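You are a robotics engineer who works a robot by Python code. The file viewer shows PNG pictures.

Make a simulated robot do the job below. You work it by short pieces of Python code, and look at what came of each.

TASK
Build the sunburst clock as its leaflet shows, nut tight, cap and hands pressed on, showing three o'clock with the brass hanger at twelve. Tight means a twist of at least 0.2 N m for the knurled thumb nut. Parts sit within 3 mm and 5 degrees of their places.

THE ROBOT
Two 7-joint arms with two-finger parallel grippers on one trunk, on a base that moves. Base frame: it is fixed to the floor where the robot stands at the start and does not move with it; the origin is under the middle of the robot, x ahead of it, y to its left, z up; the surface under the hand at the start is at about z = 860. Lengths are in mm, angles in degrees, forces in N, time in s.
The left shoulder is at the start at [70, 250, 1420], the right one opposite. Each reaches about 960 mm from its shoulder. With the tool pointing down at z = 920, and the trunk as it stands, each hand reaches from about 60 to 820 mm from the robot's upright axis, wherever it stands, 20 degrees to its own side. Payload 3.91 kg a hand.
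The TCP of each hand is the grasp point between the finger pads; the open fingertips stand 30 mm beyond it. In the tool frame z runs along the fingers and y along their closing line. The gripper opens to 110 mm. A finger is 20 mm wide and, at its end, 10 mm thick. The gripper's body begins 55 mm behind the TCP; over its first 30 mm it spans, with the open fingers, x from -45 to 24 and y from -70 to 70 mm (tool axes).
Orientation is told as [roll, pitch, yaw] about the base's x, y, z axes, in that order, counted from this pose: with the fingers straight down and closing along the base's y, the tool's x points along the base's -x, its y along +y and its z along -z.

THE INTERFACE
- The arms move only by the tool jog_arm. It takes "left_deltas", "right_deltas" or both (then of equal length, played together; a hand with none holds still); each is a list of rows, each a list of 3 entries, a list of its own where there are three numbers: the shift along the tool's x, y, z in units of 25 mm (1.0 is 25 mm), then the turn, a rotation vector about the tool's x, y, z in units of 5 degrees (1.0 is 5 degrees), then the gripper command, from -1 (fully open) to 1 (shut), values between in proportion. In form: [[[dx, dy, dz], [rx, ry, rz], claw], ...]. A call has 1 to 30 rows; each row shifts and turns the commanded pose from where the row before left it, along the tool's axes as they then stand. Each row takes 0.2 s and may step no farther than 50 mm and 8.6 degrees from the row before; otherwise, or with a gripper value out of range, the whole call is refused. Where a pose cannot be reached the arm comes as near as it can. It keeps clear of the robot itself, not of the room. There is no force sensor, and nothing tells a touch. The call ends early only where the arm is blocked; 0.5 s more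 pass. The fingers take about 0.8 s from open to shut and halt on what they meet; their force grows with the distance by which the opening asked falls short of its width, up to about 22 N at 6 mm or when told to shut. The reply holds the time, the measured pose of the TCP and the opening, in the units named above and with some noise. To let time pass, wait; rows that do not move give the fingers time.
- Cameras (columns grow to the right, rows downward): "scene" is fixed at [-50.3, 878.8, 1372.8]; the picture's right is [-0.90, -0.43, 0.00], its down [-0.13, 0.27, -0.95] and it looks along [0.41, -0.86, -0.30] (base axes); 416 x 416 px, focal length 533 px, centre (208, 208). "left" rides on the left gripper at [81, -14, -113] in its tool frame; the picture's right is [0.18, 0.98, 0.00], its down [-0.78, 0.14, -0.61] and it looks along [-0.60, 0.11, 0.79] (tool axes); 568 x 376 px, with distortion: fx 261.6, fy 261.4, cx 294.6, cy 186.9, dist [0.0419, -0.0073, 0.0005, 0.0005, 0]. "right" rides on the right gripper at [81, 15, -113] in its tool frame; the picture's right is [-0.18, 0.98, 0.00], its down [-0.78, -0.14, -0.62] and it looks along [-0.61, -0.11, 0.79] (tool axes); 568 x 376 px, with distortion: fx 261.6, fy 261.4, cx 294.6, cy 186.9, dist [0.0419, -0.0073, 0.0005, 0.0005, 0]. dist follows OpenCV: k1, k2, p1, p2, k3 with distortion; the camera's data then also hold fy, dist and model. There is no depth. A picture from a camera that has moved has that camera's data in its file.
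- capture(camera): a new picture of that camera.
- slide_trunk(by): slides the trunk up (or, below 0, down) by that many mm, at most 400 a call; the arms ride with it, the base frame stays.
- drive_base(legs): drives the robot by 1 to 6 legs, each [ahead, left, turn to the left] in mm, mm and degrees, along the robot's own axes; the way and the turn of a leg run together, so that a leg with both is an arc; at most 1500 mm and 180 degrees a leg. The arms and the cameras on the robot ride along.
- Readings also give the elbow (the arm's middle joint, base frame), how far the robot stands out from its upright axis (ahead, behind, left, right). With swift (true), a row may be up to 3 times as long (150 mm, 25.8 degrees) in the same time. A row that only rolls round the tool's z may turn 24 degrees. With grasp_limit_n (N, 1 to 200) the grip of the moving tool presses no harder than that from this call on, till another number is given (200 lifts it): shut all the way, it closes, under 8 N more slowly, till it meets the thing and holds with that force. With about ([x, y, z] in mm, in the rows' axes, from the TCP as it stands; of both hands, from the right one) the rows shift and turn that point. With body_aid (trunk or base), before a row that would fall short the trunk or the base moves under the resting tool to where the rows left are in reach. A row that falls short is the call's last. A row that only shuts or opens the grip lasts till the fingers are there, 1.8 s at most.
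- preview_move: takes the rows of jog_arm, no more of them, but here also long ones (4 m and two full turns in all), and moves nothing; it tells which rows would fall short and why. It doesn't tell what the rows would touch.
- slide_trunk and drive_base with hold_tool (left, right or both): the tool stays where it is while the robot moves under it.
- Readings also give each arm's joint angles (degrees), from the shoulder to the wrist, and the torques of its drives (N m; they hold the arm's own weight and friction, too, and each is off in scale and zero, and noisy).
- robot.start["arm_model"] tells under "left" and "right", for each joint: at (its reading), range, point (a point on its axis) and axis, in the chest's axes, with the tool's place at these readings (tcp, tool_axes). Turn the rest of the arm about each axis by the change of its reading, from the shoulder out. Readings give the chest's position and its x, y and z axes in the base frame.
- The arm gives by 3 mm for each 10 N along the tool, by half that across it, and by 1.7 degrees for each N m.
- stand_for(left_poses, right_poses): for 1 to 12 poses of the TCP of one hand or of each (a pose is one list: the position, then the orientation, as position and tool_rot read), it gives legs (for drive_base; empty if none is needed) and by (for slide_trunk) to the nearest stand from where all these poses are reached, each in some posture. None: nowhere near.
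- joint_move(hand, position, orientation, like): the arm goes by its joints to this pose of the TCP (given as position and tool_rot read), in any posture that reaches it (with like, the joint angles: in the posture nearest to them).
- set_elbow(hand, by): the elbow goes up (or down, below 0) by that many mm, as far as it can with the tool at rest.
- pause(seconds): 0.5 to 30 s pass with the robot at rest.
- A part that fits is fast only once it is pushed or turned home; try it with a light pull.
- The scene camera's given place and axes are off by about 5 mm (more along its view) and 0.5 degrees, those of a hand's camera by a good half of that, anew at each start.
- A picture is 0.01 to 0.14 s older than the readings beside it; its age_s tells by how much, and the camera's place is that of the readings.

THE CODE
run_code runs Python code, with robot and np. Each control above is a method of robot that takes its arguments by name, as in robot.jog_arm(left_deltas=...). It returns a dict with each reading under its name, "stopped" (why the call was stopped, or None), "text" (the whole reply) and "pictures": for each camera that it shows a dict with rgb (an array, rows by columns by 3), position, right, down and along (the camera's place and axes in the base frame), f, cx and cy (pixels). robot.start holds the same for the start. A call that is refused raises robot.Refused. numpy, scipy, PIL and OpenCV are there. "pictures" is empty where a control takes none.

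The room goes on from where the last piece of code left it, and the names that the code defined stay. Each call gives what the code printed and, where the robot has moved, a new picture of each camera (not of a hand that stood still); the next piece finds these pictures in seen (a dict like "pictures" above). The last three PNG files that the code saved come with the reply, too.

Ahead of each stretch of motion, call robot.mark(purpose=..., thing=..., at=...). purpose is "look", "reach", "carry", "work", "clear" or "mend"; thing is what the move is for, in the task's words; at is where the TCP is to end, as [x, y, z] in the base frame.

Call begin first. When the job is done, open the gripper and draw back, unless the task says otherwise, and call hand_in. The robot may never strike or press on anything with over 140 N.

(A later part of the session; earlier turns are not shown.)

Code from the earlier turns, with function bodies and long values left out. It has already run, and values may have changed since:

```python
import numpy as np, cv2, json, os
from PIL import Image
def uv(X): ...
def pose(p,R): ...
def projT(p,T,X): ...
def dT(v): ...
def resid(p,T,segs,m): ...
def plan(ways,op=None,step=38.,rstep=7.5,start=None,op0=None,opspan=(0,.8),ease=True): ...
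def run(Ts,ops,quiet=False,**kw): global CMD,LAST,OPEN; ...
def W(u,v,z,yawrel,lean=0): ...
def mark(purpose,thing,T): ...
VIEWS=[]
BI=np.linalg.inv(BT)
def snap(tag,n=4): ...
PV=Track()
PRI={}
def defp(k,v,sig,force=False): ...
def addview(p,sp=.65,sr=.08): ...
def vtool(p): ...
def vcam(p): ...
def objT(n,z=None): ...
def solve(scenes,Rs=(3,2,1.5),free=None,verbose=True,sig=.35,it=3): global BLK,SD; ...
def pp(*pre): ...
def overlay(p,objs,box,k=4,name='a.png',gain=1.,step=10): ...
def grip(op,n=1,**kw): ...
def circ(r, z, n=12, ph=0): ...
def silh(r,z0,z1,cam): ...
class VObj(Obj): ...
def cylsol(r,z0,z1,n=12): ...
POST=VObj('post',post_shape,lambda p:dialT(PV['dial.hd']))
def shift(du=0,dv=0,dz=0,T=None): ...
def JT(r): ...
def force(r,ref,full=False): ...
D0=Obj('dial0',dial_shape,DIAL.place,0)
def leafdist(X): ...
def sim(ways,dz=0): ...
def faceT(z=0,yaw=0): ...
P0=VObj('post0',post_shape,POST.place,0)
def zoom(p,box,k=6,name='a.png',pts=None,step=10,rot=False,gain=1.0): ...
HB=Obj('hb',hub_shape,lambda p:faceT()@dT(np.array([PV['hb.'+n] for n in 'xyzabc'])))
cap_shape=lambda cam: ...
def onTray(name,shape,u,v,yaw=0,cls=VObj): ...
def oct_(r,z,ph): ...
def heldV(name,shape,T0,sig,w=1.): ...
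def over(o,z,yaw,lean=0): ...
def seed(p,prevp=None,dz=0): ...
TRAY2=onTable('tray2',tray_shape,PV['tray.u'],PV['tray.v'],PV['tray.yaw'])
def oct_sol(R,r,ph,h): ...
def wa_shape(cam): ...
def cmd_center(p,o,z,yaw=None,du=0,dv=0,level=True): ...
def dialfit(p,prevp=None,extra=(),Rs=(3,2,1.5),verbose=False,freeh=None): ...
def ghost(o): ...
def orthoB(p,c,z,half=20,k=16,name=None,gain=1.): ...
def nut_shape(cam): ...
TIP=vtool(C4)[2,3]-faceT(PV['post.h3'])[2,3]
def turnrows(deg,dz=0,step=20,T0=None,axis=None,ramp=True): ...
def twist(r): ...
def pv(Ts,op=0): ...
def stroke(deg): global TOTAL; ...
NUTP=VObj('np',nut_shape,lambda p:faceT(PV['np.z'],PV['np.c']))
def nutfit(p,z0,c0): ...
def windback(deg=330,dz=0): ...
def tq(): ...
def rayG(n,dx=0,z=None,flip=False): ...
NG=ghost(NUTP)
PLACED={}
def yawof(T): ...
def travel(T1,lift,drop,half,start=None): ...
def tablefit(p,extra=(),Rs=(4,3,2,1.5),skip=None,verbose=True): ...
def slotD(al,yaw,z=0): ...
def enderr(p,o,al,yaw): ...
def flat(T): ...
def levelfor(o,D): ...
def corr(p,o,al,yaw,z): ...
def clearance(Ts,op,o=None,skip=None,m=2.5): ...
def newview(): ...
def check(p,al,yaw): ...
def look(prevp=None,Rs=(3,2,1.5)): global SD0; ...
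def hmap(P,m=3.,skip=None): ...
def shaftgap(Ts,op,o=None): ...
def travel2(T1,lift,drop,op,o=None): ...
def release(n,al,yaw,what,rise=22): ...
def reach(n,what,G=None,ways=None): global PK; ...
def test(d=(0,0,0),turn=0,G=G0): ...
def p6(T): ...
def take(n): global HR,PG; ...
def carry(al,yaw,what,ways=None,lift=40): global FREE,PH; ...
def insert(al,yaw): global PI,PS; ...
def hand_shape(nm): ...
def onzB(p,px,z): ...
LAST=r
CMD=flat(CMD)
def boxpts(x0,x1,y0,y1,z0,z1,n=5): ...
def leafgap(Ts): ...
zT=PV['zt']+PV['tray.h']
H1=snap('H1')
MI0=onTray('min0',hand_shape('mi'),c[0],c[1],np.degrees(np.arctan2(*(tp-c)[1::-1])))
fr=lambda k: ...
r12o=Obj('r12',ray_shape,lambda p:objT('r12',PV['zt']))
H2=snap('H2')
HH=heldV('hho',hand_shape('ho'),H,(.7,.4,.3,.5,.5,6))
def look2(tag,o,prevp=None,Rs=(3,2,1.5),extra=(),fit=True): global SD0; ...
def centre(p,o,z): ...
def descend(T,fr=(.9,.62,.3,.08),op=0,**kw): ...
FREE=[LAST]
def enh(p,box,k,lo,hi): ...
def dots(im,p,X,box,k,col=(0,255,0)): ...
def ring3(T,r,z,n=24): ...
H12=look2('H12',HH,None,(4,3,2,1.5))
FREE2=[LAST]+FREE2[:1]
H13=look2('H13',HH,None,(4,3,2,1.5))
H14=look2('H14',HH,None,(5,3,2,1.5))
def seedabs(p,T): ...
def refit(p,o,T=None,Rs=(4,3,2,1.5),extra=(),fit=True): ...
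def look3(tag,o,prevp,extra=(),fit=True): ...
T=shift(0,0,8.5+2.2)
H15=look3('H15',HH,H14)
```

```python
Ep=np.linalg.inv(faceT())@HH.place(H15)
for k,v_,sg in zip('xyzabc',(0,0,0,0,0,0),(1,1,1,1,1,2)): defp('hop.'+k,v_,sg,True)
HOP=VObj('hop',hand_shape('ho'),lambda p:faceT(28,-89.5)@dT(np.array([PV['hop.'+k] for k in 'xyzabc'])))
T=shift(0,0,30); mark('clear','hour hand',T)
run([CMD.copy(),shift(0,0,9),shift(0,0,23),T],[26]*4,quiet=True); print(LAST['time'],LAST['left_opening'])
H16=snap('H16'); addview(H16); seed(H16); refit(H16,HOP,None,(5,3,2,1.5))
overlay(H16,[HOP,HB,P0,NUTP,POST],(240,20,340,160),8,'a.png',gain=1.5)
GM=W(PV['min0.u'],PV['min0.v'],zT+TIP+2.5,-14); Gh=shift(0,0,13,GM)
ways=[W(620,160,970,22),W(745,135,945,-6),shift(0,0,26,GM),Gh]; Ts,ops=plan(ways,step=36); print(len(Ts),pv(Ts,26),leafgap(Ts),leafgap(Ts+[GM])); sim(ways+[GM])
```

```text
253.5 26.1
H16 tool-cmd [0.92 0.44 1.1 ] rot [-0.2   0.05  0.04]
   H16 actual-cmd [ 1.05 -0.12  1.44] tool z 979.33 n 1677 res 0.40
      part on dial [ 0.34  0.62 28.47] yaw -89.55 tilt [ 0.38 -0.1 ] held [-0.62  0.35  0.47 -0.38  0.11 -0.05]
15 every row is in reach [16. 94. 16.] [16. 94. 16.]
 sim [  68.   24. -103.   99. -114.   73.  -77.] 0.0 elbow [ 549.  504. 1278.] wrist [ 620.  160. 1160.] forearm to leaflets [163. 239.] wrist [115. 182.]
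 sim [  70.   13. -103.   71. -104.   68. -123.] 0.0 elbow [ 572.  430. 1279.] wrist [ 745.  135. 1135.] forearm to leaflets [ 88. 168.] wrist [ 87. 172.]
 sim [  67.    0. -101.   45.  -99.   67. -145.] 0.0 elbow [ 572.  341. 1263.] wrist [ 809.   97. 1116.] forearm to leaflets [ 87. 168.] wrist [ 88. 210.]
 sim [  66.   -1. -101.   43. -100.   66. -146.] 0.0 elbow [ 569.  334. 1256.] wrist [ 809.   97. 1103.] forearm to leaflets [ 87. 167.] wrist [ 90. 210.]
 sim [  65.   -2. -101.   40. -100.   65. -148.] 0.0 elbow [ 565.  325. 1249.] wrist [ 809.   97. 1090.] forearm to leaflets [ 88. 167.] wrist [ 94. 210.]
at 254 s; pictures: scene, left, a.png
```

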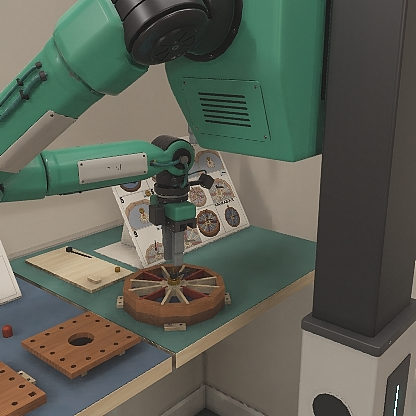

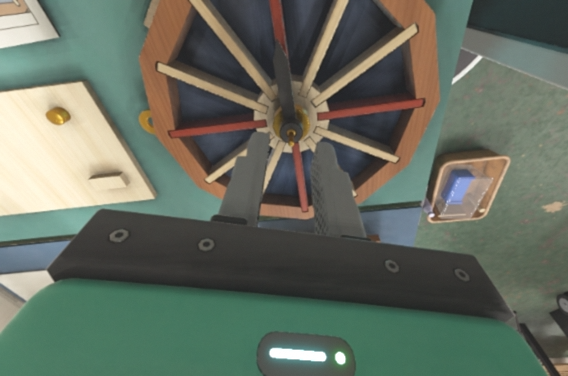

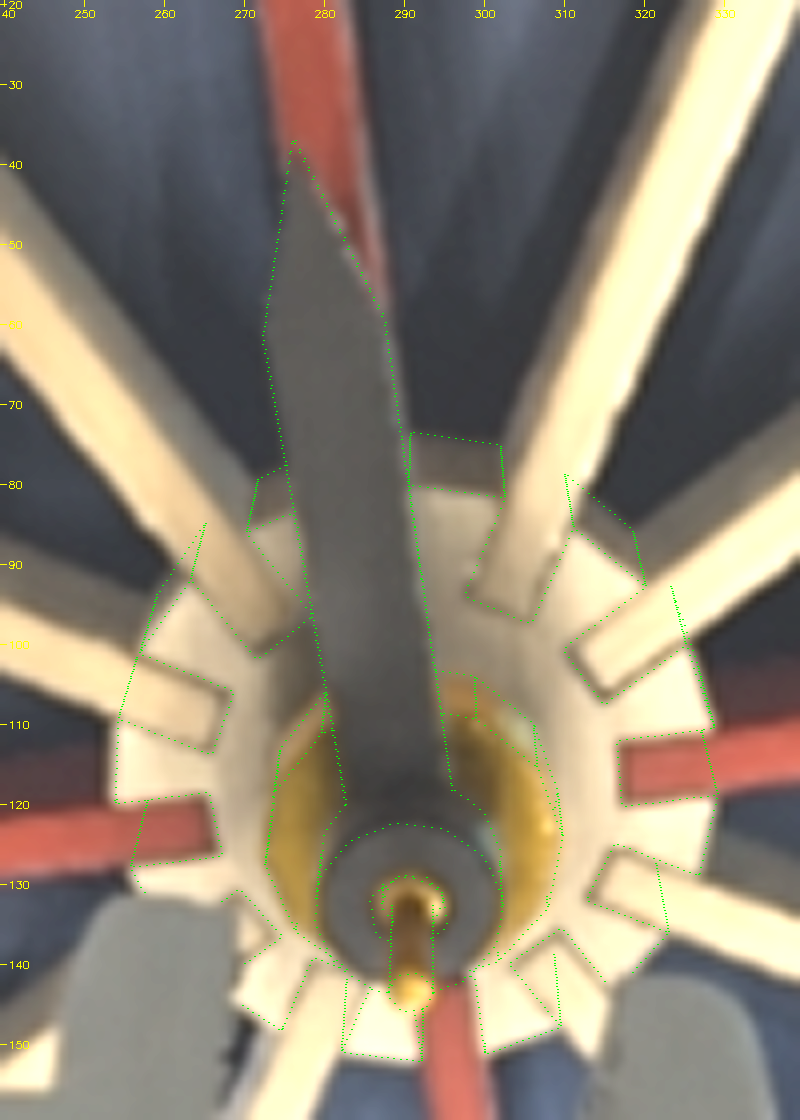

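```python
GM=W(PV['min0.u'],PV['min0.v'],zT+TIP+2.5,-16); Gh=shift(0,0,12,GM)
ways=[W(620,162,970,20),W(750,138,945,-10),shift(0,0,25,GM),Gh]; Ts,ops=plan(ways,step=36); t=pv(Ts,26); g=leafgap(Ts); print(len(Ts),t,g); assert 'every' in t and g.min()>=14
mark('reach','minute hand',GM); run(Ts,ops)
M1_=snap('M1'); addview(M1_); seedabs(M1_,M1_['tool'])
solve([(M1_,[MI0,TRAY2])],(5,3,2,1.5),free=lambda k:k.startswith('M1.'))
print(vtool(M1_)[:3,3]-uv(CMD[:3,3]),(np.linalg.inv(vtool(M1_))@MI0.place(M1_))[:3,3])
overlay(M1_,[MI0,TRAY2],(220,0,370,180),7,'a.png',gain=1.3)
```

```text
15 every row is in reach [19. 91. 15.]
t 257.4 cmd uv [809.18  97.1  911.78] rpy [  0.    0.  -31.5] open 26.1
   read-cmd [ 0.83 -0.    1.22] cam-cmd [ 0.83 -0.    1.22] rot [ 0.   0.1 -0.1]
   q [66.9, 0.3, -101.1, 45.4, -99.7, 66.1, -146.4] tau [28.37, -2.43, 6.71, 1.6, 0.26, 0.29, -0.1] elbow [ 571.  343. 1261.] chest z 1418.2
M1 tool-cmd [ 1.84 -0.14  0.53] rot [-0.04  0.05 -0.09]
M1/min0 n222 r0.36  M1/tray2 n209 r0.11
[ 1.03 -0.47  0.92] [ 1.05  0.14 47.27]
at 257 s; pictures: scene, left, a.png
```

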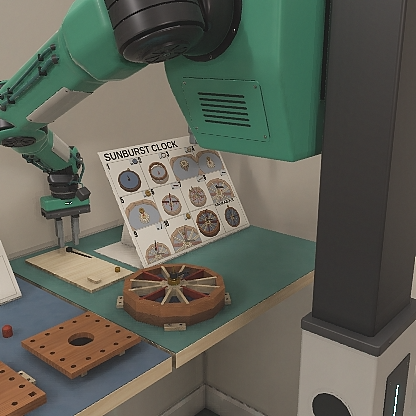

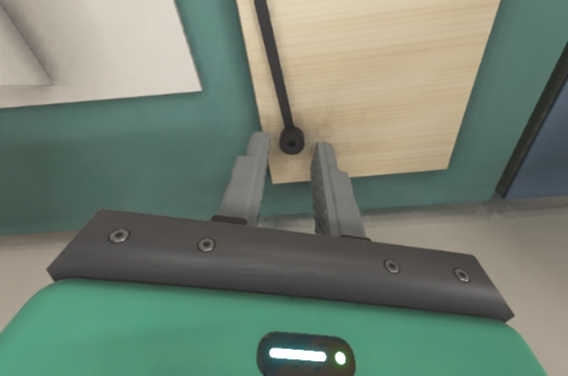

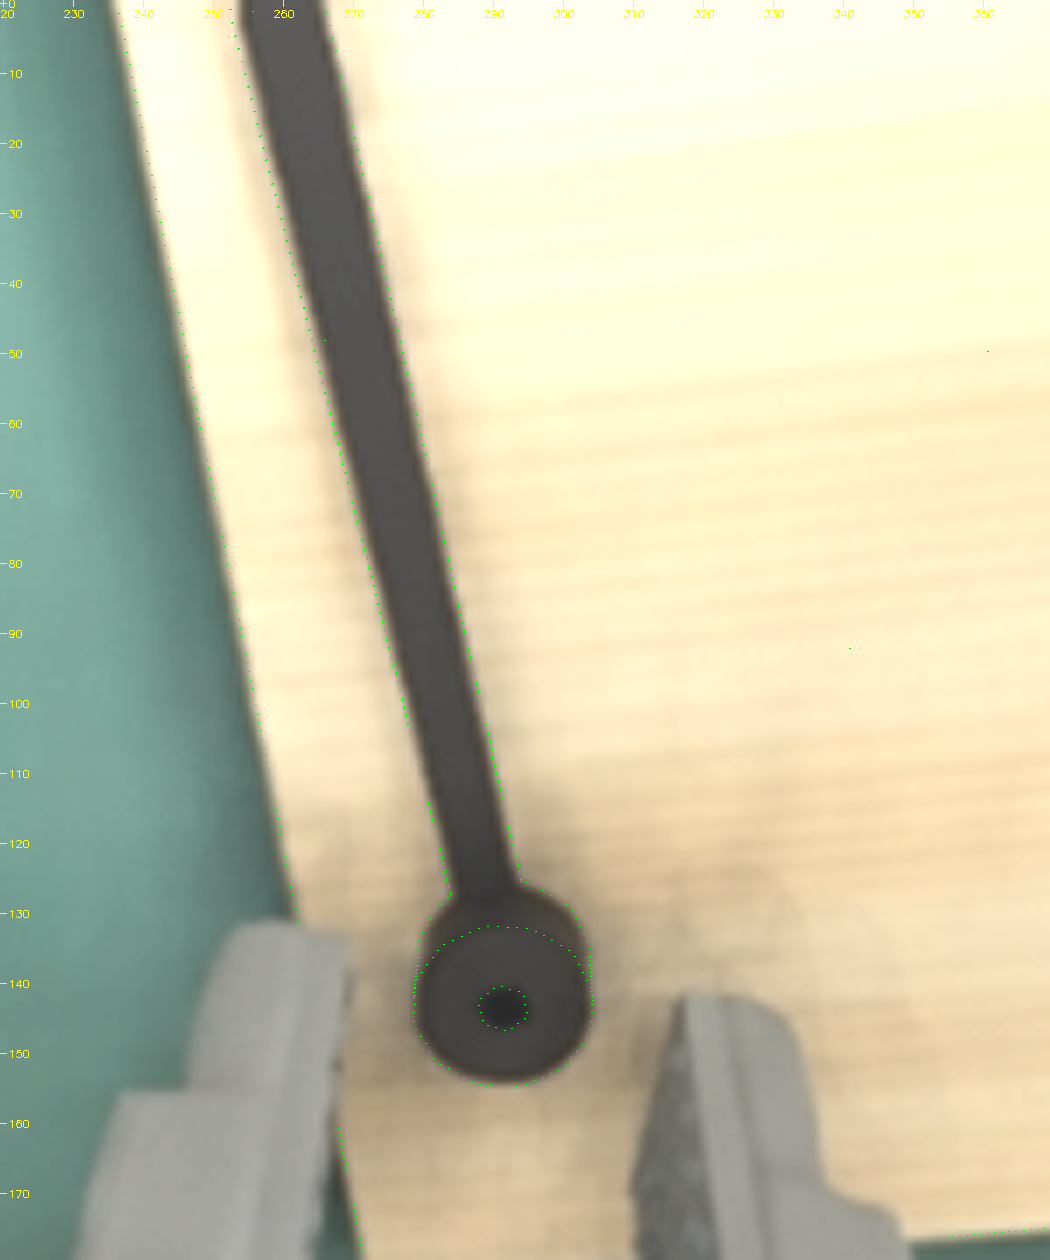

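```python
X=(np.linalg.inv(vtool(M1_))@MI0.place(M1_))[:3,3]
T=CMD@pose([X[0]-.4,X[1],X[2]-34.1],np.eye(3))
run([shift(0,0,8.5,T),shift(0,0,3.5,T),shift(0,0,.7,T),T],[26,25,24,23],quiet=True)
M2_=snap('M2'); addview(M2_); seed(M2_,M1_); solve([(M2_,[MI0,TRAY2])],(3,2,1.5),free=lambda k:k.startswith('M2.'))
X=(np.linalg.inv(vtool(M2_))@MI0.place(M2_))[:3,3]; print(vtool(M2_)[:3,3]-uv(CMD[:3,3]),X); assert 33<X[2]<35.5 and abs(X[1])<1.5
grip(0)
M3_=snap('M3'); addview(M3_); seed(M3_,M2_); solve([(M3_,[ghost(MI0),TRAY2])],(3,2,1.5),free=lambda k:k.startswith('M3.'))
H=np.linalg.inv(vtool(M3_))@MI0.place(M3_); print(H[:3,3]); H[1,3]=0
best=None
for c0 in(-6,-4,-2,0,2,4):
    HM=heldV('hmi',hand_shape('mi'),H,(.7,.4,.3,.5,.5,6)); PV['hmi.c']=c0
    solve([(M3_,[HM])],(3,2,1.5,1.2),free=lambda k:k.startswith('hmi.'),verbose=False); n=len(BLK[0][2]['idx'])
    if best is None or n>best[0]: best=(n,{k:PV['hmi.'+k] for k in 'xyzabc'})
for k,v_ in best[1].items(): PV['hmi.'+k]=v_
print(best); print(HM.rel()[:3,3])
overlay(M3_,[HM,TRAY2],(220,0,370,180),7,'a.png',gain=1.4)
```

```text
M2 tool-cmd [1.7  0.62 1.81] rot [ 0.16  0.   -0.08]
M2/min0 n234 r0.31  M2/tray2 n199 r0.12
[0.79 0.35 1.05] [-0.   -0.59 34.23]
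t 259.9 cmd uv [808.59  97.41 898.61] rpy [  0.    0.  -31.5] open 13.9
   read-cmd [1.14 1.06 2.39] cam-cmd [1.14 1.06 2.39] rot [ 0.1  0.1 -0.1]
   q [65.7, -0.5, -101.2, 43.1, -99.7, 65.0, -147.8] tau [27.72, -4.15, 6.28, 0.92, 0.28, 0.35, -0.19] elbow [ 566.  338. 1249.] chest z 1418.2
M3 tool-cmd [1.8  0.87 1.58] rot [ 0.15  0.11 -0.07]
M3/tray2 n201 r0.11
[ 0.11 -1.03 33.96]
(218, {'x': np.float64(-0.13760314419646452), 'y': np.float64(0.09232179548842602), 'z': np.float64(-0.07185253468690835), 'a': np.float64(0.010347798309892197), 'b': np.float64(0.15419570231001142), 'c': np.float64(0.1203191737482193)})
[-0.05 -0.03 34.03]
at 260 s; pictures: scene, left, a.png
```

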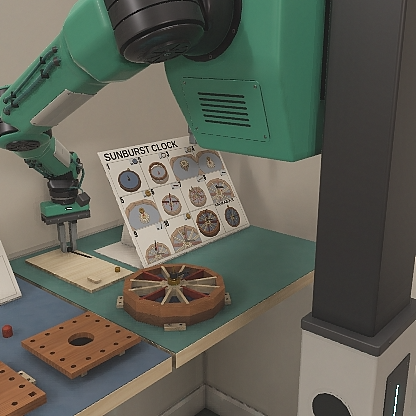

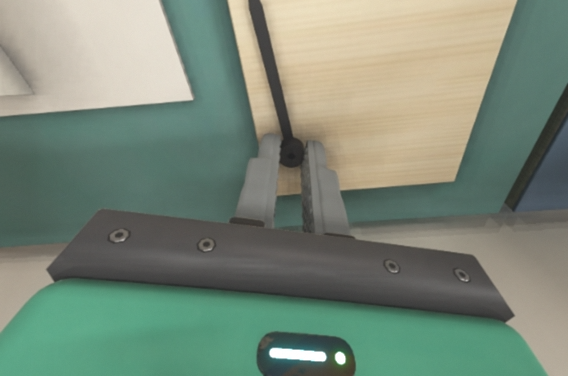

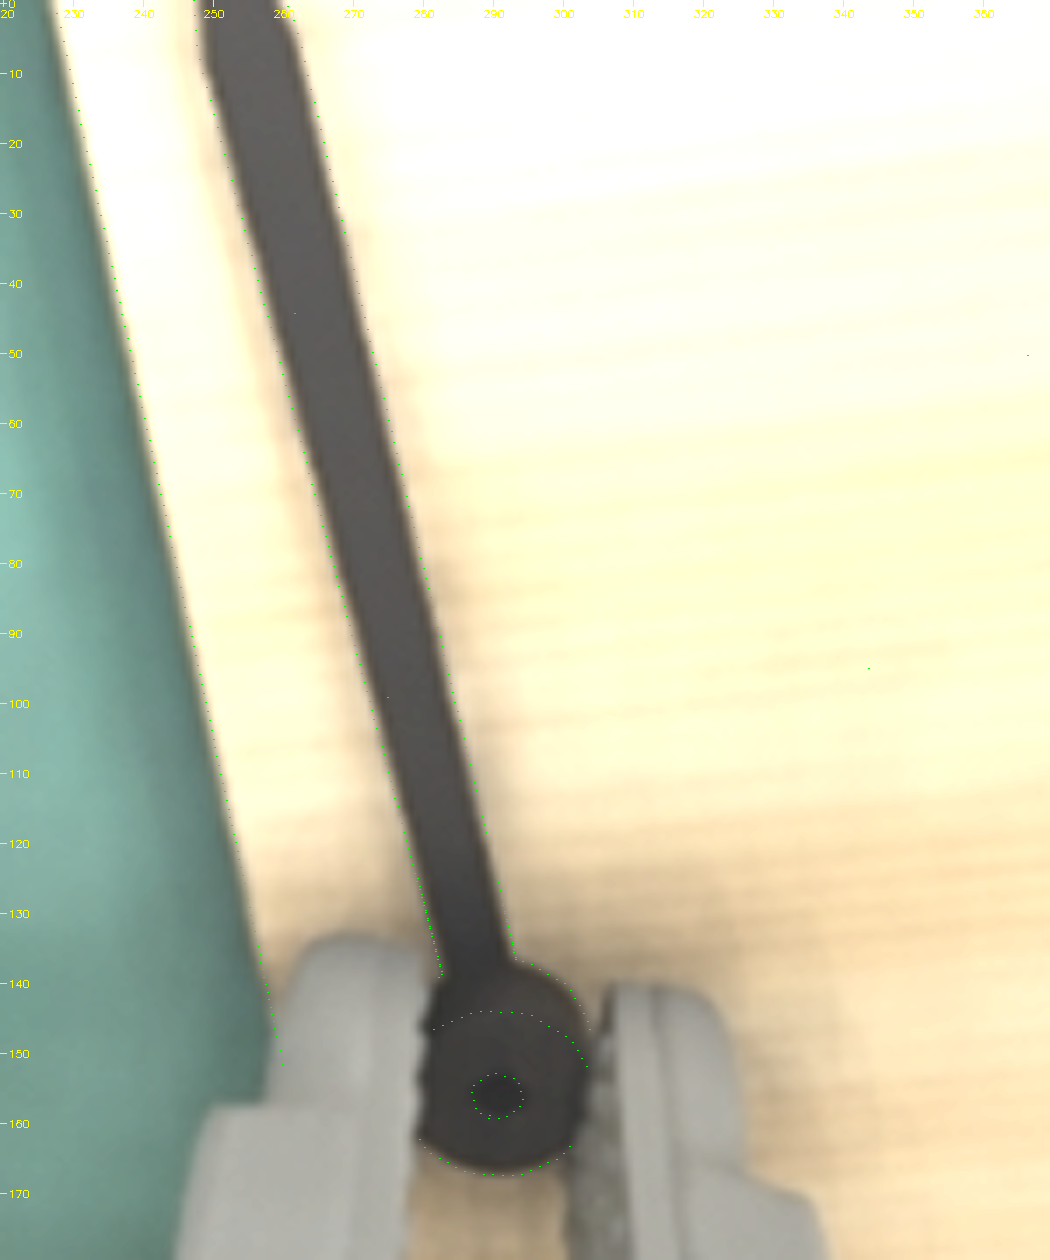

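```python
T1=levelfor(HM,faceT(55.6,0)); print(uv(T1[:3,3]),yawof(T1)); y1=yawof(T1)%360
ways=[shift(0,0,20),W(755,138,942,-10),W(650,170,962,22),W(545,160,977,78),W(452,124,984,y1-18),shift(0,0,3.5,T1)]
Ts,ops=plan(ways,step=36,rstep=8); Ts.append(T1); ops.append(0); t=pv(Ts,0); g=leafgap(Ts); print(len(Ts),t,g); sim(ways)
bl=np.array([[(BI@T@HM.rel()@[x,0,0,1])[:3] for x in np.linspace(0,86,20)] for T in Ts]).reshape(-1,3); c=faceT()[:3,3]
near=np.linalg.norm(bl[:,:2]-c[:2],axis=1)<25; print('blade to leaflets',leafdist(bl),'lowest near shaft',bl[near,2].min()-c[2])
assert 'every' in t and g.min()>=14 and len(Ts)<=30
mark('carry','minute hand',shift(0,0,-18,T1)); run(Ts,ops); FREE=[LAST]
for k,sg in zip('xyzabc',(.3,.2,.3,.4,.4,2)): PRI['hmi.'+k]=(PV['hmi.'+k],sg)
M4=snap('M4'); addview(M4); seed(M4); refit(M4,HM,None,(6,4,3,2,1.5),extra=[HOP])
overlay(M4,[HM,HOP,HB,P0,NUTP,POST],(220,0,370,180),7,'a.png',gain=1.4)
```

```text
[422.33 113.85 974.94] 157.72844352870385
26 every row is in reach [19. 84. 16.]
 sim [  67.    0. -101.   45.  -99.   66. -147.] 0.0 elbow [ 572.  339. 1260.] wrist [ 809.   97. 1109.] forearm to leaflets [ 87. 167.] wrist [ 89. 210.]
 sim [  70.   13. -103.   69. -103.   67. -129.] 0.0 elbow [ 574.  426. 1278.] wrist [ 755.  138. 1132.] forearm to leaflets [ 92. 161.] wrist [ 92. 169.]
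 sim [  69.   24. -103.   95. -112.   71.  -81.] 0.0 elbow [ 551.  503. 1280.] wrist [ 650.  170. 1152.] forearm to leaflets [151. 212.] wrist [122. 157.]
 sim [  60.   27.  -98.  111. -123.   81.  -13.] 0.0 elbow [ 520.  523. 1235.] wrist [ 545.  160. 1167.] forearm to leaflets [219. 289.] wrist [145. 228.]
 sim [  45.   23.  -90.  120. -135.   96.   55.] 0.0 elbow [ 471.  493. 1151.] wrist [ 452.  124. 1174.] forearm to leaflets [282. 326.] wrist [192. 317.]
 sim [  39.   21.  -88.  122. -140.  100.   73.] 0.0 elbow [ 444.  481. 1122.] wrist [ 422.  114. 1168.] forearm to leaflets [302. 335.] wrist [210. 343.]
blade to leaflets [ 66. 144.] lowest near shaft 55.47048163660884
t 265.7 cmd uv [422.33 113.85 974.94] rpy [  0.     0.   142.23] open 13.9
   read-cmd [1.26 0.71 1.96] cam-cmd [1.26 0.71 1.96] rot [ 0.1  -0.2  -0.17]
   q [41.2, 20.6, -90.7, 121.7, -138.7, 98.0, 75.6] tau [14.69, -2.22, 6.59, 8.6, 0.32, 0.36, -0.16] elbow [ 455.  481. 1131.] chest z 1418.7
M4 tool-cmd [1.05 1.25 1.57] rot [ 0.11 -0.22 -0.16]
   M4 actual-cmd [1.09 0.32 1.1 ] tool z 976.04 n 1647 res 0.37
      part on dial [ 0.92  0.45 56.71] yaw 0.07 tilt [ 0.51 -0.18] held [-0.26  0.05 -0.06  0.01  0.24  0.33]
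at 266 s; pictures: scene, left, a.png
```

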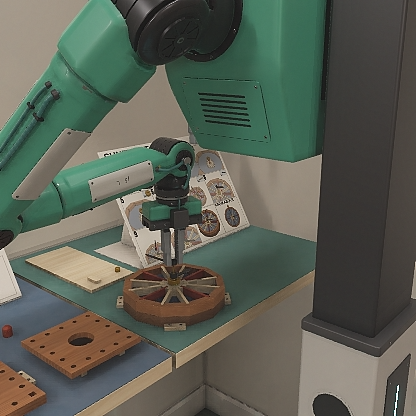

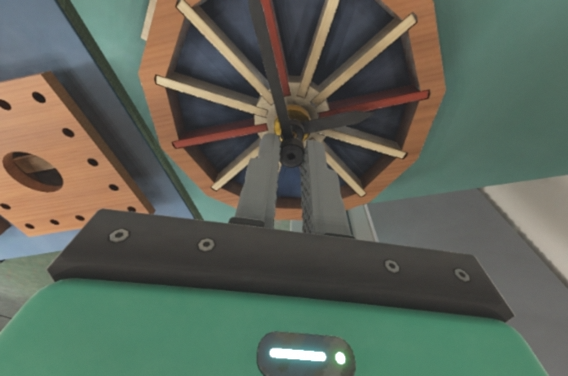

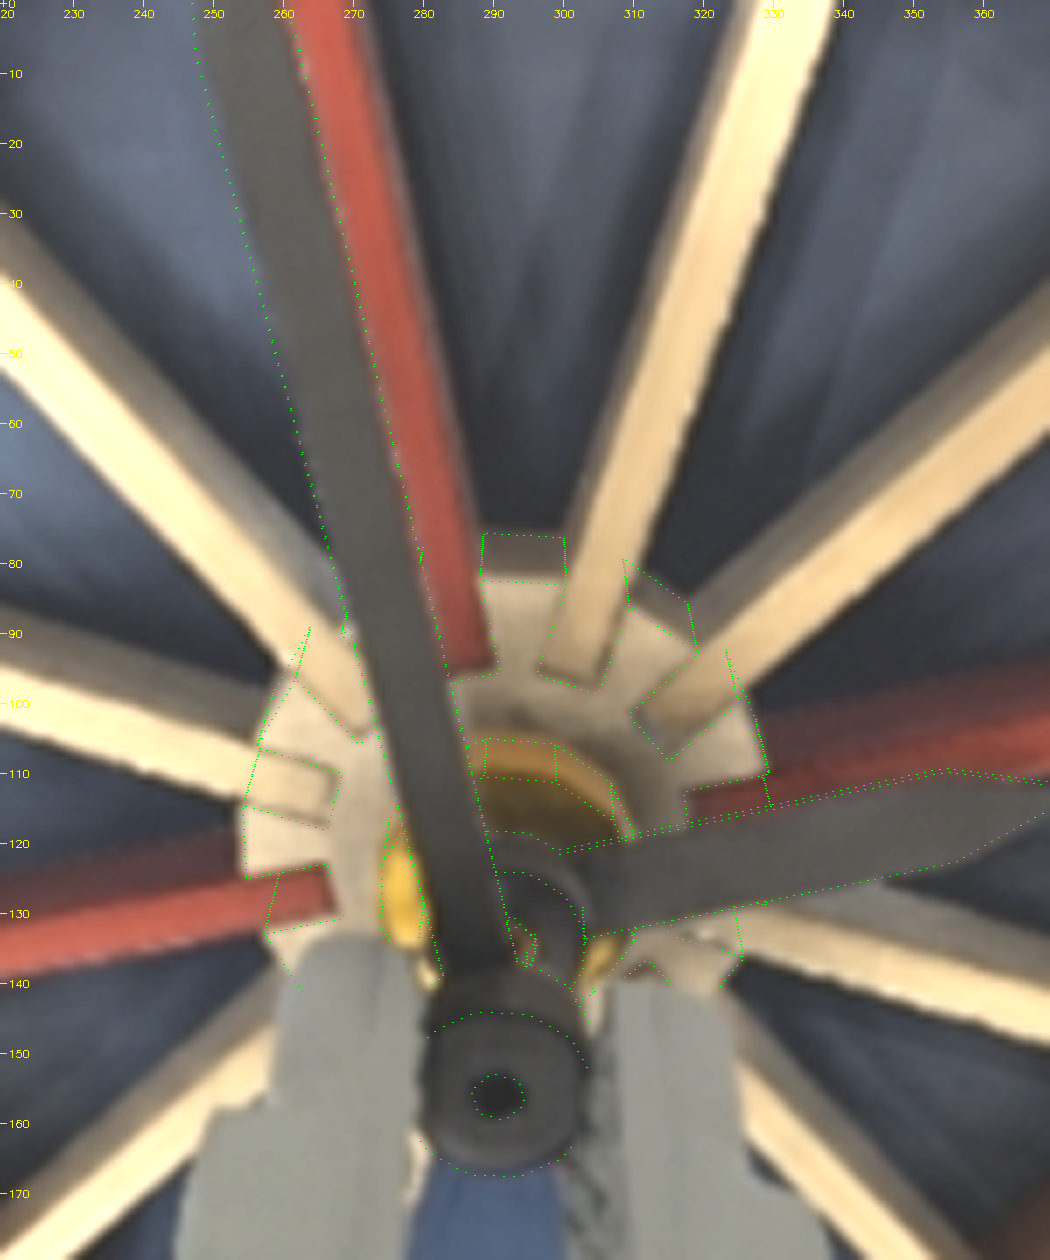

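```python
VT={p['tag']:p for p in VIEWS}
solve([(H16,[HOP,ghost(HB)]),(M4,[HOP,ghost(HM)])],(2,1.5,1.2),free=lambda k:k.startswith('hop.')); pp('hop')
E=np.linalg.inv(faceT())@HOP.place(M4); print('hour hand on dial',E[:3,3],np.degrees(np.arctan2(E[1,0],E[0,0])))
def pin_shape(cam):
    r,h=PV['pin.r'],PV['pin.h']; r2,h2=PV['pin.r2'],PV['pin.h2']
    return np.array(circ(r,h,6)+circ(r,h,6,30)+silh(r,h2,h,cam)+circ(r2,h2,7)),[cylsol(r,h2,h),cylsol(r2,26,h2)]
for k,v_,sg in (('x',0,1),('y',0,1),('r',1.8,.3),('h',53.2,1),('r2',2.7,.3),('h2',37.5,1)): defp('pin.'+k,v_,sg,True)
PIN=VObj('pin',pin_shape,lambda p:faceT()@pose([PV['pin.x'],PV['pin.y'],0],np.eye(3)))
tags=['F13','F14','F15','F23','F24','F25','F29','F30','F31','F34','F35','F36','F39','F40','F41','F44','F45','F46','F72']
solve([(VT[t],[PIN]) for t in tags],(1.5,1.2,1.2),free=lambda k:k.startswith('pin.')); pp('pin')
ims=[]
for t in ['F15','F25','F31','F36','F41','F46']:
    p=VT[t]; q=projT(p,vcam(p),faceT(45)[:3,3][None])[0].round().astype(int); ims.append(overlay(p,[PIN],(q[0]-14,q[1]-20,q[0]+14,q[1]+18),11,None))
Image.fromarray(np.hstack(ims)).save('a.png')
```

```text
H16/hop n139 r0.62  M4/hop n84 r0.41
hop.x=-0.21(0.10)  hop.y=0.30(0.10)  hop.z=1.05(0.26)  hop.a=-0.67(0.71)  hop.b=-0.32(0.43)  hop.c=0.08(0.15)
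hour hand on dial [ 0.29  0.21 29.05] -89.41515834276903
F13/pin n21 r0.27  F14/pin n20 r0.23  F15/pin n23 r0.34  F23/pin n20 r0.28  F24/pin n20 r0.23  F25/pin n22 r0.23  F29/pin n20 r0.25  F30/pin n21 r0.20  F31/pin n24 r0.43  F34/pin n20 r0.37  F35/pin n19 r0.22  F36/pin n22 r0.25  F39/pin n21 r0.46  F40/pin n19 r0.33  F41/pin n21 r0.44  F44/pin n21 r0.29  F45/pin n21 r0.28  F46/pin n23 r0.27  F72/pin n11 r0.22
pin.x=0.11(0.01)  pin.y=-0.12(0.01)  pin.r=1.88(0.01)  pin.h=53.08(0.06)  pin.r2=2.87(0.02)  pin.h2=38.12(0.12)
at 266 s; pictures: a.png
```

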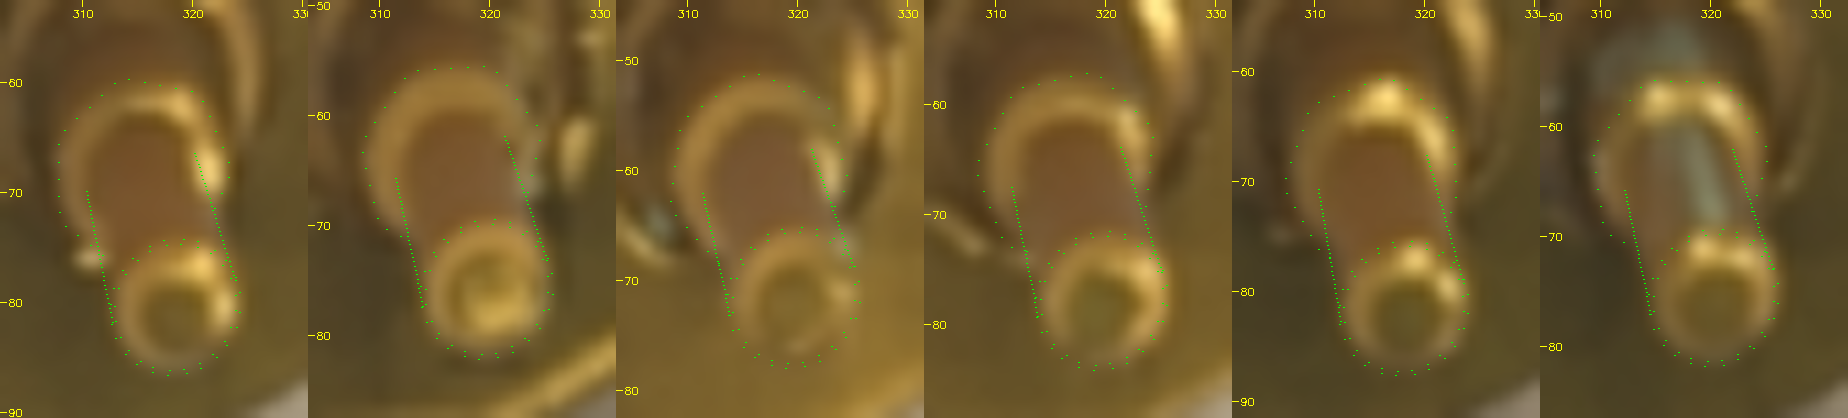

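```python
sv=dict(PV)
defp('min0.z',0,2,True); defp('hour0.z',0,2,True)
MI1=VObj('min0',hand_shape('mi'),lambda p:objT('min0',zT+PV['min0.z'])); HO1=VObj('hour0',hand_shape('ho'),lambda p:objT('hour0',zT+PV['hour0.z']))
PRI['mi.t']=(1.2,.4)
sc=[(H1,[HO1,MI1,TRAY2]),(H2,[HO1,MI1,TRAY2]),(VT['F26'],[HO1,MI1,TRAY2,r12o]),(VT['F27'],[HO1,MI1,TRAY2,r12o]),(VT['D1'],[HO1,MI1,TRAY2]),(M1_,[MI1,TRAY2]),(M2_,[MI1,TRAY2])]
tg=tuple(p['tag']+'.' for p,_ in sc)
solve(sc,(2,1.5,1.2),free=lambda k:k.startswith(tg+('hour0.','min0.','ho.','mi.','tray2.')) or k in('tray.L','tray.W')); pp('hour0','min0','ho.','mi.','tray')
for p,o in((H2,HO1),(M2_,MI1)): print(p['tag'],(np.linalg.inv(vtool(p))@o.place(p))[:3,3],'tool z vis',vtool(p)[2,3],'read',p['tool'][2,3])
NEW=dict(PV); PV.update(sv)
```

```text
H1/hour0 n157 r0.19  H1/min0 n187 r0.20  H1/tray2 n229 r0.06  H2/hour0 n164 r0.26  H2/min0 n211 r0.20  H2/tray2 n262 r0.08  F26/hour0 n100 r0.39  F26/min0 n99 r0.38  F26/tray2 n174 r0.09  F26/r12 n93 r0.40  F27/hour0 n91 r0.47  F27/min0 n69 r0.47  F27/tray2 n149 r0.16  F27/r12 n91 r0.40  D1/hour0 n107 r0.32  D1/min0 n241 r0.36  D1/tray2 n185 r0.06  M1/min0 n220 r0.28  M1/tray2 n209 r0.11  M2/min0 n240 r0.23  M2/tray2 n199 r0.10
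tray.L=259.92(0.50)  tray.W=123.75(0.19)  tray.h=7.56(0.00)  tray.u=715.06(0.00)  tray.v=141.61(0.00)  tray.yaw=-0.03(0.00)  tray2.u=714.96(0.23)  tray2.v=140.03(0.13)  tray2.yaw=0.42(0.06)  ho.R=7.94(0.05)  ho.r=3.29(0.10)  ho.h=9.14(0.20)  ho.w=9.29(0.08)  ho.t=0.97(0.12)  ho.L1=43.85(0.26)  ho.L=56.34(0.25)  mi.R=7.99(0.03)  mi.r=2.20(0.05)  mi.h=8.93(0.13)  mi.w=6.36(0.05)  mi.t=0.15(0.08)  mi.L1=73.47(0.46)  mi.L=86.30(0.51)  hour0.u=771.29(0.28)  hour0.v=170.02(0.13)  hour0.yaw=-127.42(0.08)  min0.u=808.79(0.29)  min0.v=97.25(0.20)  min0.yaw=-173.63(0.06)  min0.z=0.65(0.17)  hour0.z=0.88(0.23)
H2 [ 0.81 -0.26 33.  ] tool z vis 899.3125002643129 read 899.3469470316503
M2 [ 0.33 -0.62 33.55] tool z vis 899.6344459709186 read 900.4201656031371
at 266 s; pictures: none, as the robot has not moved
```

```python
for k in NEW:
    if k.startswith(('mi.','ho.')): PV[k]=NEW[k]
PV['mi.t']=.6
PV['hmi.z']=HM.rel()[2,3]-33.05+PV['hmi.z']; PRI['hmi.z']=(PV['hmi.z'],.05); PV['hmi.x']+=.5
for k,sg in (('x',.5),('y',.3)): PRI['hmi.'+k]=(PV['hmi.'+k],sg)
solve([(M3_,[HM]),(M4,[HM])],(2,1.5,1.2),free=lambda k:k.startswith('hmi.')); pp('hmi'); print(HM.rel()[:3,3])
for k,sg in zip('xyzabc',(.08,.08,.05,.3,.3,1)): PRI['hmi.'+k]=(PV['hmi.'+k],sg)
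PINXY=np.array([.11,-.1,0])
def centre(p,o,z):
    E=o.place(p); d=faceT(z)[:3,3]+PINXY-E[:3,3]; return shift(*d,p['cmd'])
refit(M4,HM,None,(2,1.5),extra=[HOP])
T=centre(M4,HM,55.2); run([shift(0,0,1.3,T),T],[0,0],quiet=True); print('force',force(LAST,FREE)[0]); FREE.append(LAST)
M5=look3('M5',HM,M4,extra=[HOP])
box=np.array([275,135,307,172]); im=enh(M5,box,20,15,90); T=HM.place(M5); dots(im,M5,ring3(T,2.3,PV['mi.h']),box,20); dots(im,M5,ring3(T,8,PV['mi.h'],40),box,20); Image.fromarray(im).save('a.png')
```

```text
M3/hmi n222 r0.24  M4/hmi n217 r0.62
hmi.x=0.31(0.10)  hmi.y=-0.09(0.08)  hmi.z=0.91(0.05)  hmi.a=0.07(0.38)  hmi.b=0.32(0.39)  hmi.c=0.29(0.12)
[ 0.43 -0.04 33.05]
   M4 actual-cmd [1.04 0.3  1.11] tool z 976.04 n 1646 res 0.37
      part on dial [ 1.45  0.27 57.69] yaw 0.14 tilt [ 0.61 -0.28] held [ 0.3  -0.11  0.91  0.1   0.36  0.41]
force [-0.21  0.98  2.54]
M5 tool-cmd [1.   0.44 0.38] rot [ 0.15 -0.17 -0.1 ]
   M5 actual-cmd [1.57 0.17 0.87] tool z 973.32 n 1671 res 0.36
      part on dial [ 0.66 -0.22 54.97] yaw 0.10 tilt [ 0.57 -0.29] held [ 0.3  -0.1   0.91  0.08  0.36  0.41]
at 267 s; pictures: scene, a.png
```

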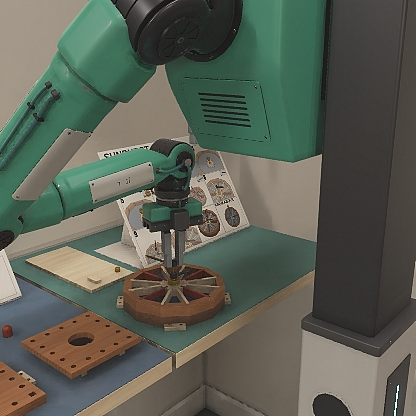

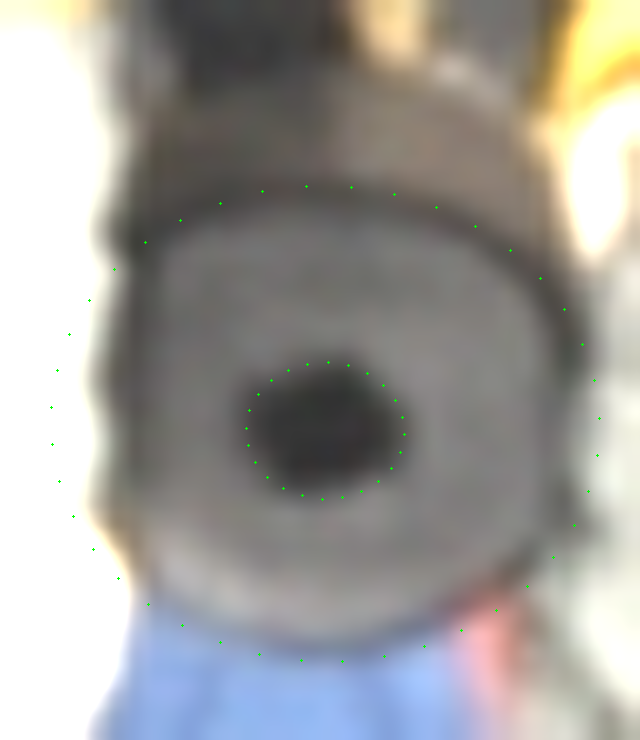

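```python
T=centre(M5,HM,52.4); run([shift(0,0,2.4,T),shift(0,0,1.3,T),T],[0]*3,quiet=True); print('force',force(LAST,FREE)[0])
M6=look3('M6',HM,M5,extra=[HOP])
```

```text
force [-0.11 -0.28  1.53]
M6 tool-cmd [0.28 1.03 1.7 ] rot [ 0.06 -0.19 -0.1 ]
   M6 actual-cmd [1.69 0.76 1.34] tool z 971.22 n 1703 res 0.35
      part on dial [ 0.22  0.47 52.87] yaw 0.09 tilt [ 0.55 -0.2 ] held [ 0.3  -0.08  0.91  0.06  0.34  0.4 ]
at 268 s; pictures: scene
```

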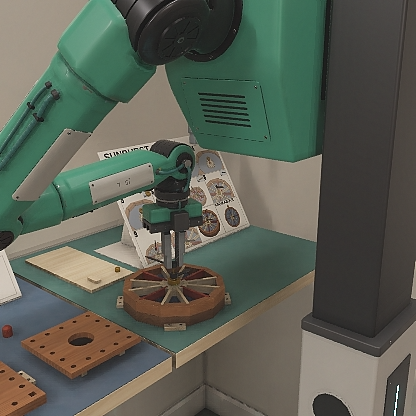

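```python
T=shift(-.1,-.55,-2.5); run([shift(0,0,2.4,T),shift(0,0,1.4,T),T],[0]*3,quiet=True); print('force',force(LAST,FREE)[0])
M7=look3('M7',HM,M6,extra=[HOP])
```

```text
force [-0.4   0.9   1.19]
M7 tool-cmd [0.59 1.08 0.99] rot [ 0.09 -0.23 -0.12]
   M7 actual-cmd [2.11 0.64 1.07] tool z 968.45 n 1697 res 0.37
      part on dial [ 0.54 -0.18 50.1 ] yaw 0.15 tilt [ 0.62 -0.3 ] held [ 0.32 -0.1   0.91  0.08  0.38  0.43]
at 269 s; pictures: scene
```

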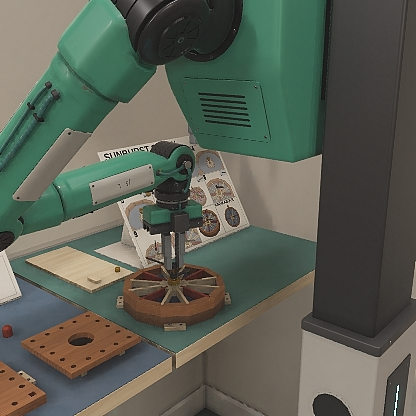

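```python
FREE=[LAST]+FREE
T=shift(-.35,.05,-10.3); descend(T,(.75,.4,.12)); print('force',force(LAST,FREE)[0],LAST['left_opening'])
M8=look3('M8',HM,M7,extra=[HOP])
overlay(M8,[HM,HOP,HB,PIN],(250,100,340,185),10,'a.png',gain=1.5)
```

```text
force [ 0.34 -1.03  1.15] 13.9
M8 tool-cmd [0.69 1.36 0.95] rot [ 0.15 -0.13 -0.13]
   M8 actual-cmd [2.15 0.96 0.96] tool z 958.04 n 1765 res 0.38
      part on dial [ 0.28  0.19 39.68] yaw 0.14 tilt [ 0.55 -0.29] held [ 0.32 -0.11  0.91  0.09  0.39  0.43]
at 270 s; pictures: scene, left, a.png
```

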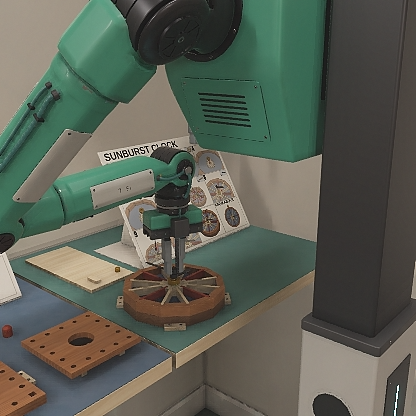

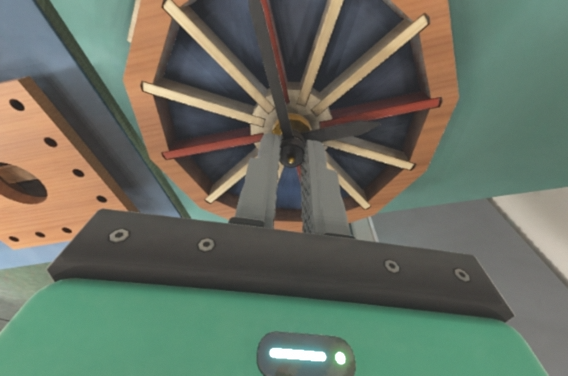

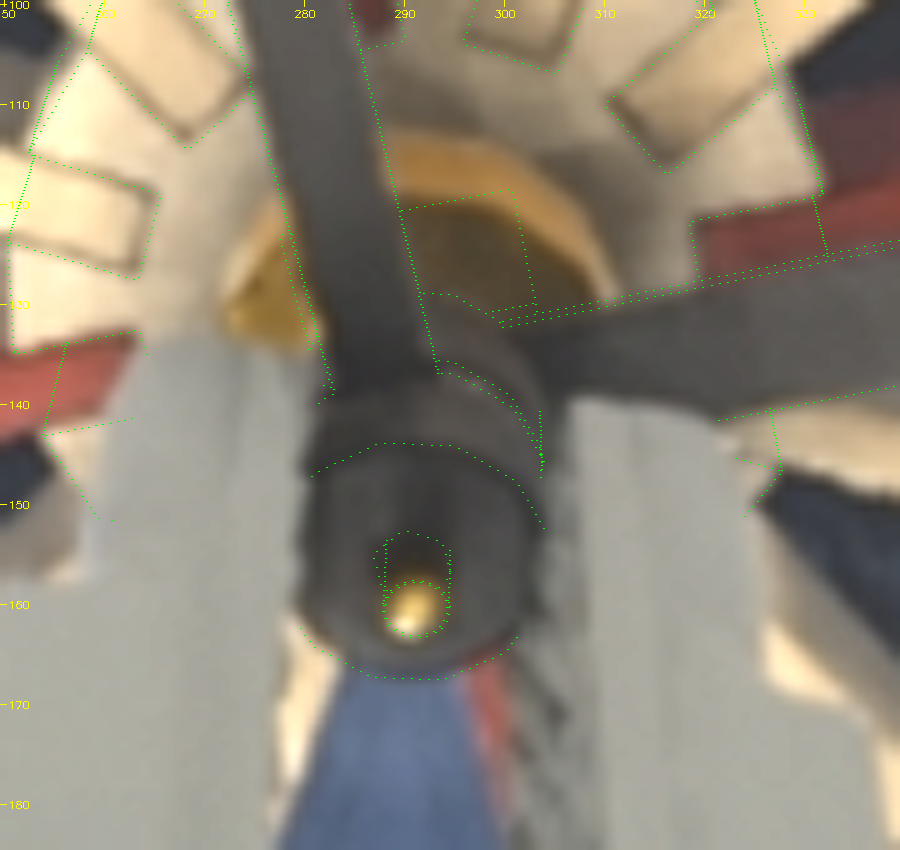

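```python
FREE=[LAST]+FREE[:1]
T=shift(-.2,-.2,-8.2); mark('work','minute hand',shift(0,0,-1.2)); run([shift(0,0,6.3,T),shift(0,0,4,T),shift(0,0,1.8,T),T,T],[0]*5,quiet=True); print('force',force(LAST,FREE)[0],LAST['left_opening'])
M9=look3('M9',HM,M8,extra=[HOP]); give=vtool(M9)[2,3]-CMD[2,3]-.96; print('give',give); assert give>4
T=shift(0,0,give+2.2); run([shift(0,0,-5.5,T),shift(0,0,-2.4,T),shift(0,0,-1,T),T],[0]*4,quiet=True); print('force',force(LAST,FREE)[0],LAST['left_opening'])
M10=look3('M10',HM,M9,extra=[HOP])
overlay(M10,[HM,HOP,HB,PIN],(250,100,340,185),10,'a.png',gain=1.5)
```

```text
force [ 0.79  6.13 20.24] 14.0
M9 tool-cmd [0.99 0.65 7.8 ] rot [ 0.2  -0.   -0.09]
   M9 actual-cmd [2.17 1.01 7.71] tool z 956.59 n 1774 res 0.38
      part on dial [ 0.18  0.07 38.24] yaw 0.24 tilt [ 0.33 -0.34] held [ 0.29 -0.1   0.91  0.09  0.34  0.53]
give 6.745192945257522
force [ 1.43  1.68 -1.92] 13.9
M10 tool-cmd [0.94 0.83 0.75] rot [ 0.2  -0.12 -0.08]
   M10 actual-cmd [2.03 0.55 1.  ] tool z 958.83 n 1763 res 0.38
      part on dial [-0.03 -0.38 40.47] yaw 0.34 tilt [ 0.5  -0.34] held [ 0.31 -0.1   0.91  0.08  0.35  0.58]
at 272 s; pictures: scene, a.png
```

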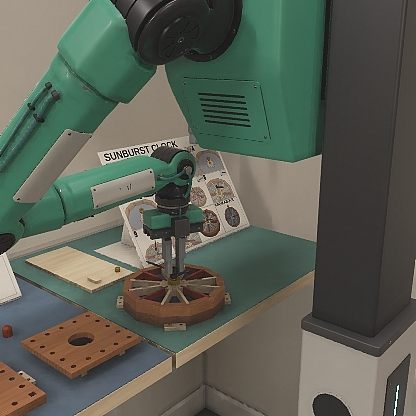

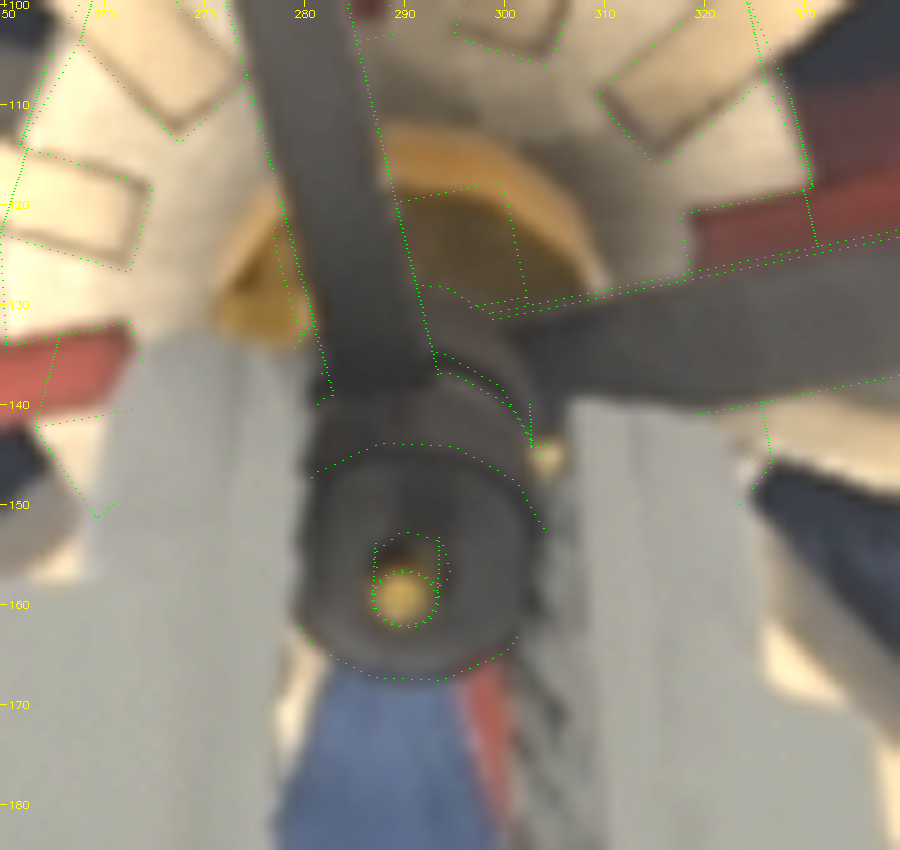

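```python
T=shift(.1,.25,-2.25-7.5); mark('work','minute hand',shift(0,0,-2.3)); run([shift(0,0,7.5,T),shift(0,0,4.5,T),shift(0,0,1.8,T),T,T],[0]*5,quiet=True); print('force',force(LAST,FREE)[0],LAST['left_opening'])
M11=look3('M11',HM,M10,extra=[HOP])
T=shift(0,0,-3.5); run([shift(0,0,1.7,T),T,T],[0]*3,quiet=True); print('force',force(LAST,FREE)[0],LAST['left_opening'])
M12=look3('M12',HM,M11,extra=[HOP])
ims=[zoom(p,(265,120,320,180),9,None,gain=1.6) for p in (M8,M9,M11,M12)]; Image.fromarray(np.hstack(ims)).save('a.png')
```

```text
force [ 0.74  6.84 20.81] 13.9
M11 tool-cmd [0.69 1.17 8.41] rot [ 0.22 -0.01 -0.09]
   M11 actual-cmd [2.14 0.77 8.25] tool z 956.33 n 1779 res 0.38
      part on dial [ 0.25  0.08 37.98] yaw 0.37 tilt [ 0.33 -0.35] held [ 0.3  -0.1   0.91  0.1   0.33  0.59]
force [ 1.77  6.65 29.67] 14.0
M12 tool-cmd [ 0.69  1.14 10.45] rot [ 0.12  0.12 -0.05]
   M12 actual-cmd [ 2.23  0.77 10.27] tool z 954.85 n 1777 res 0.39
      part on dial [ 0.41  0.03 36.49] yaw 0.62 tilt [ 0.22 -0.22] held [ 0.31 -0.08  0.91  0.1   0.32  0.85]
at 274 s; pictures: scene, left, a.png
```

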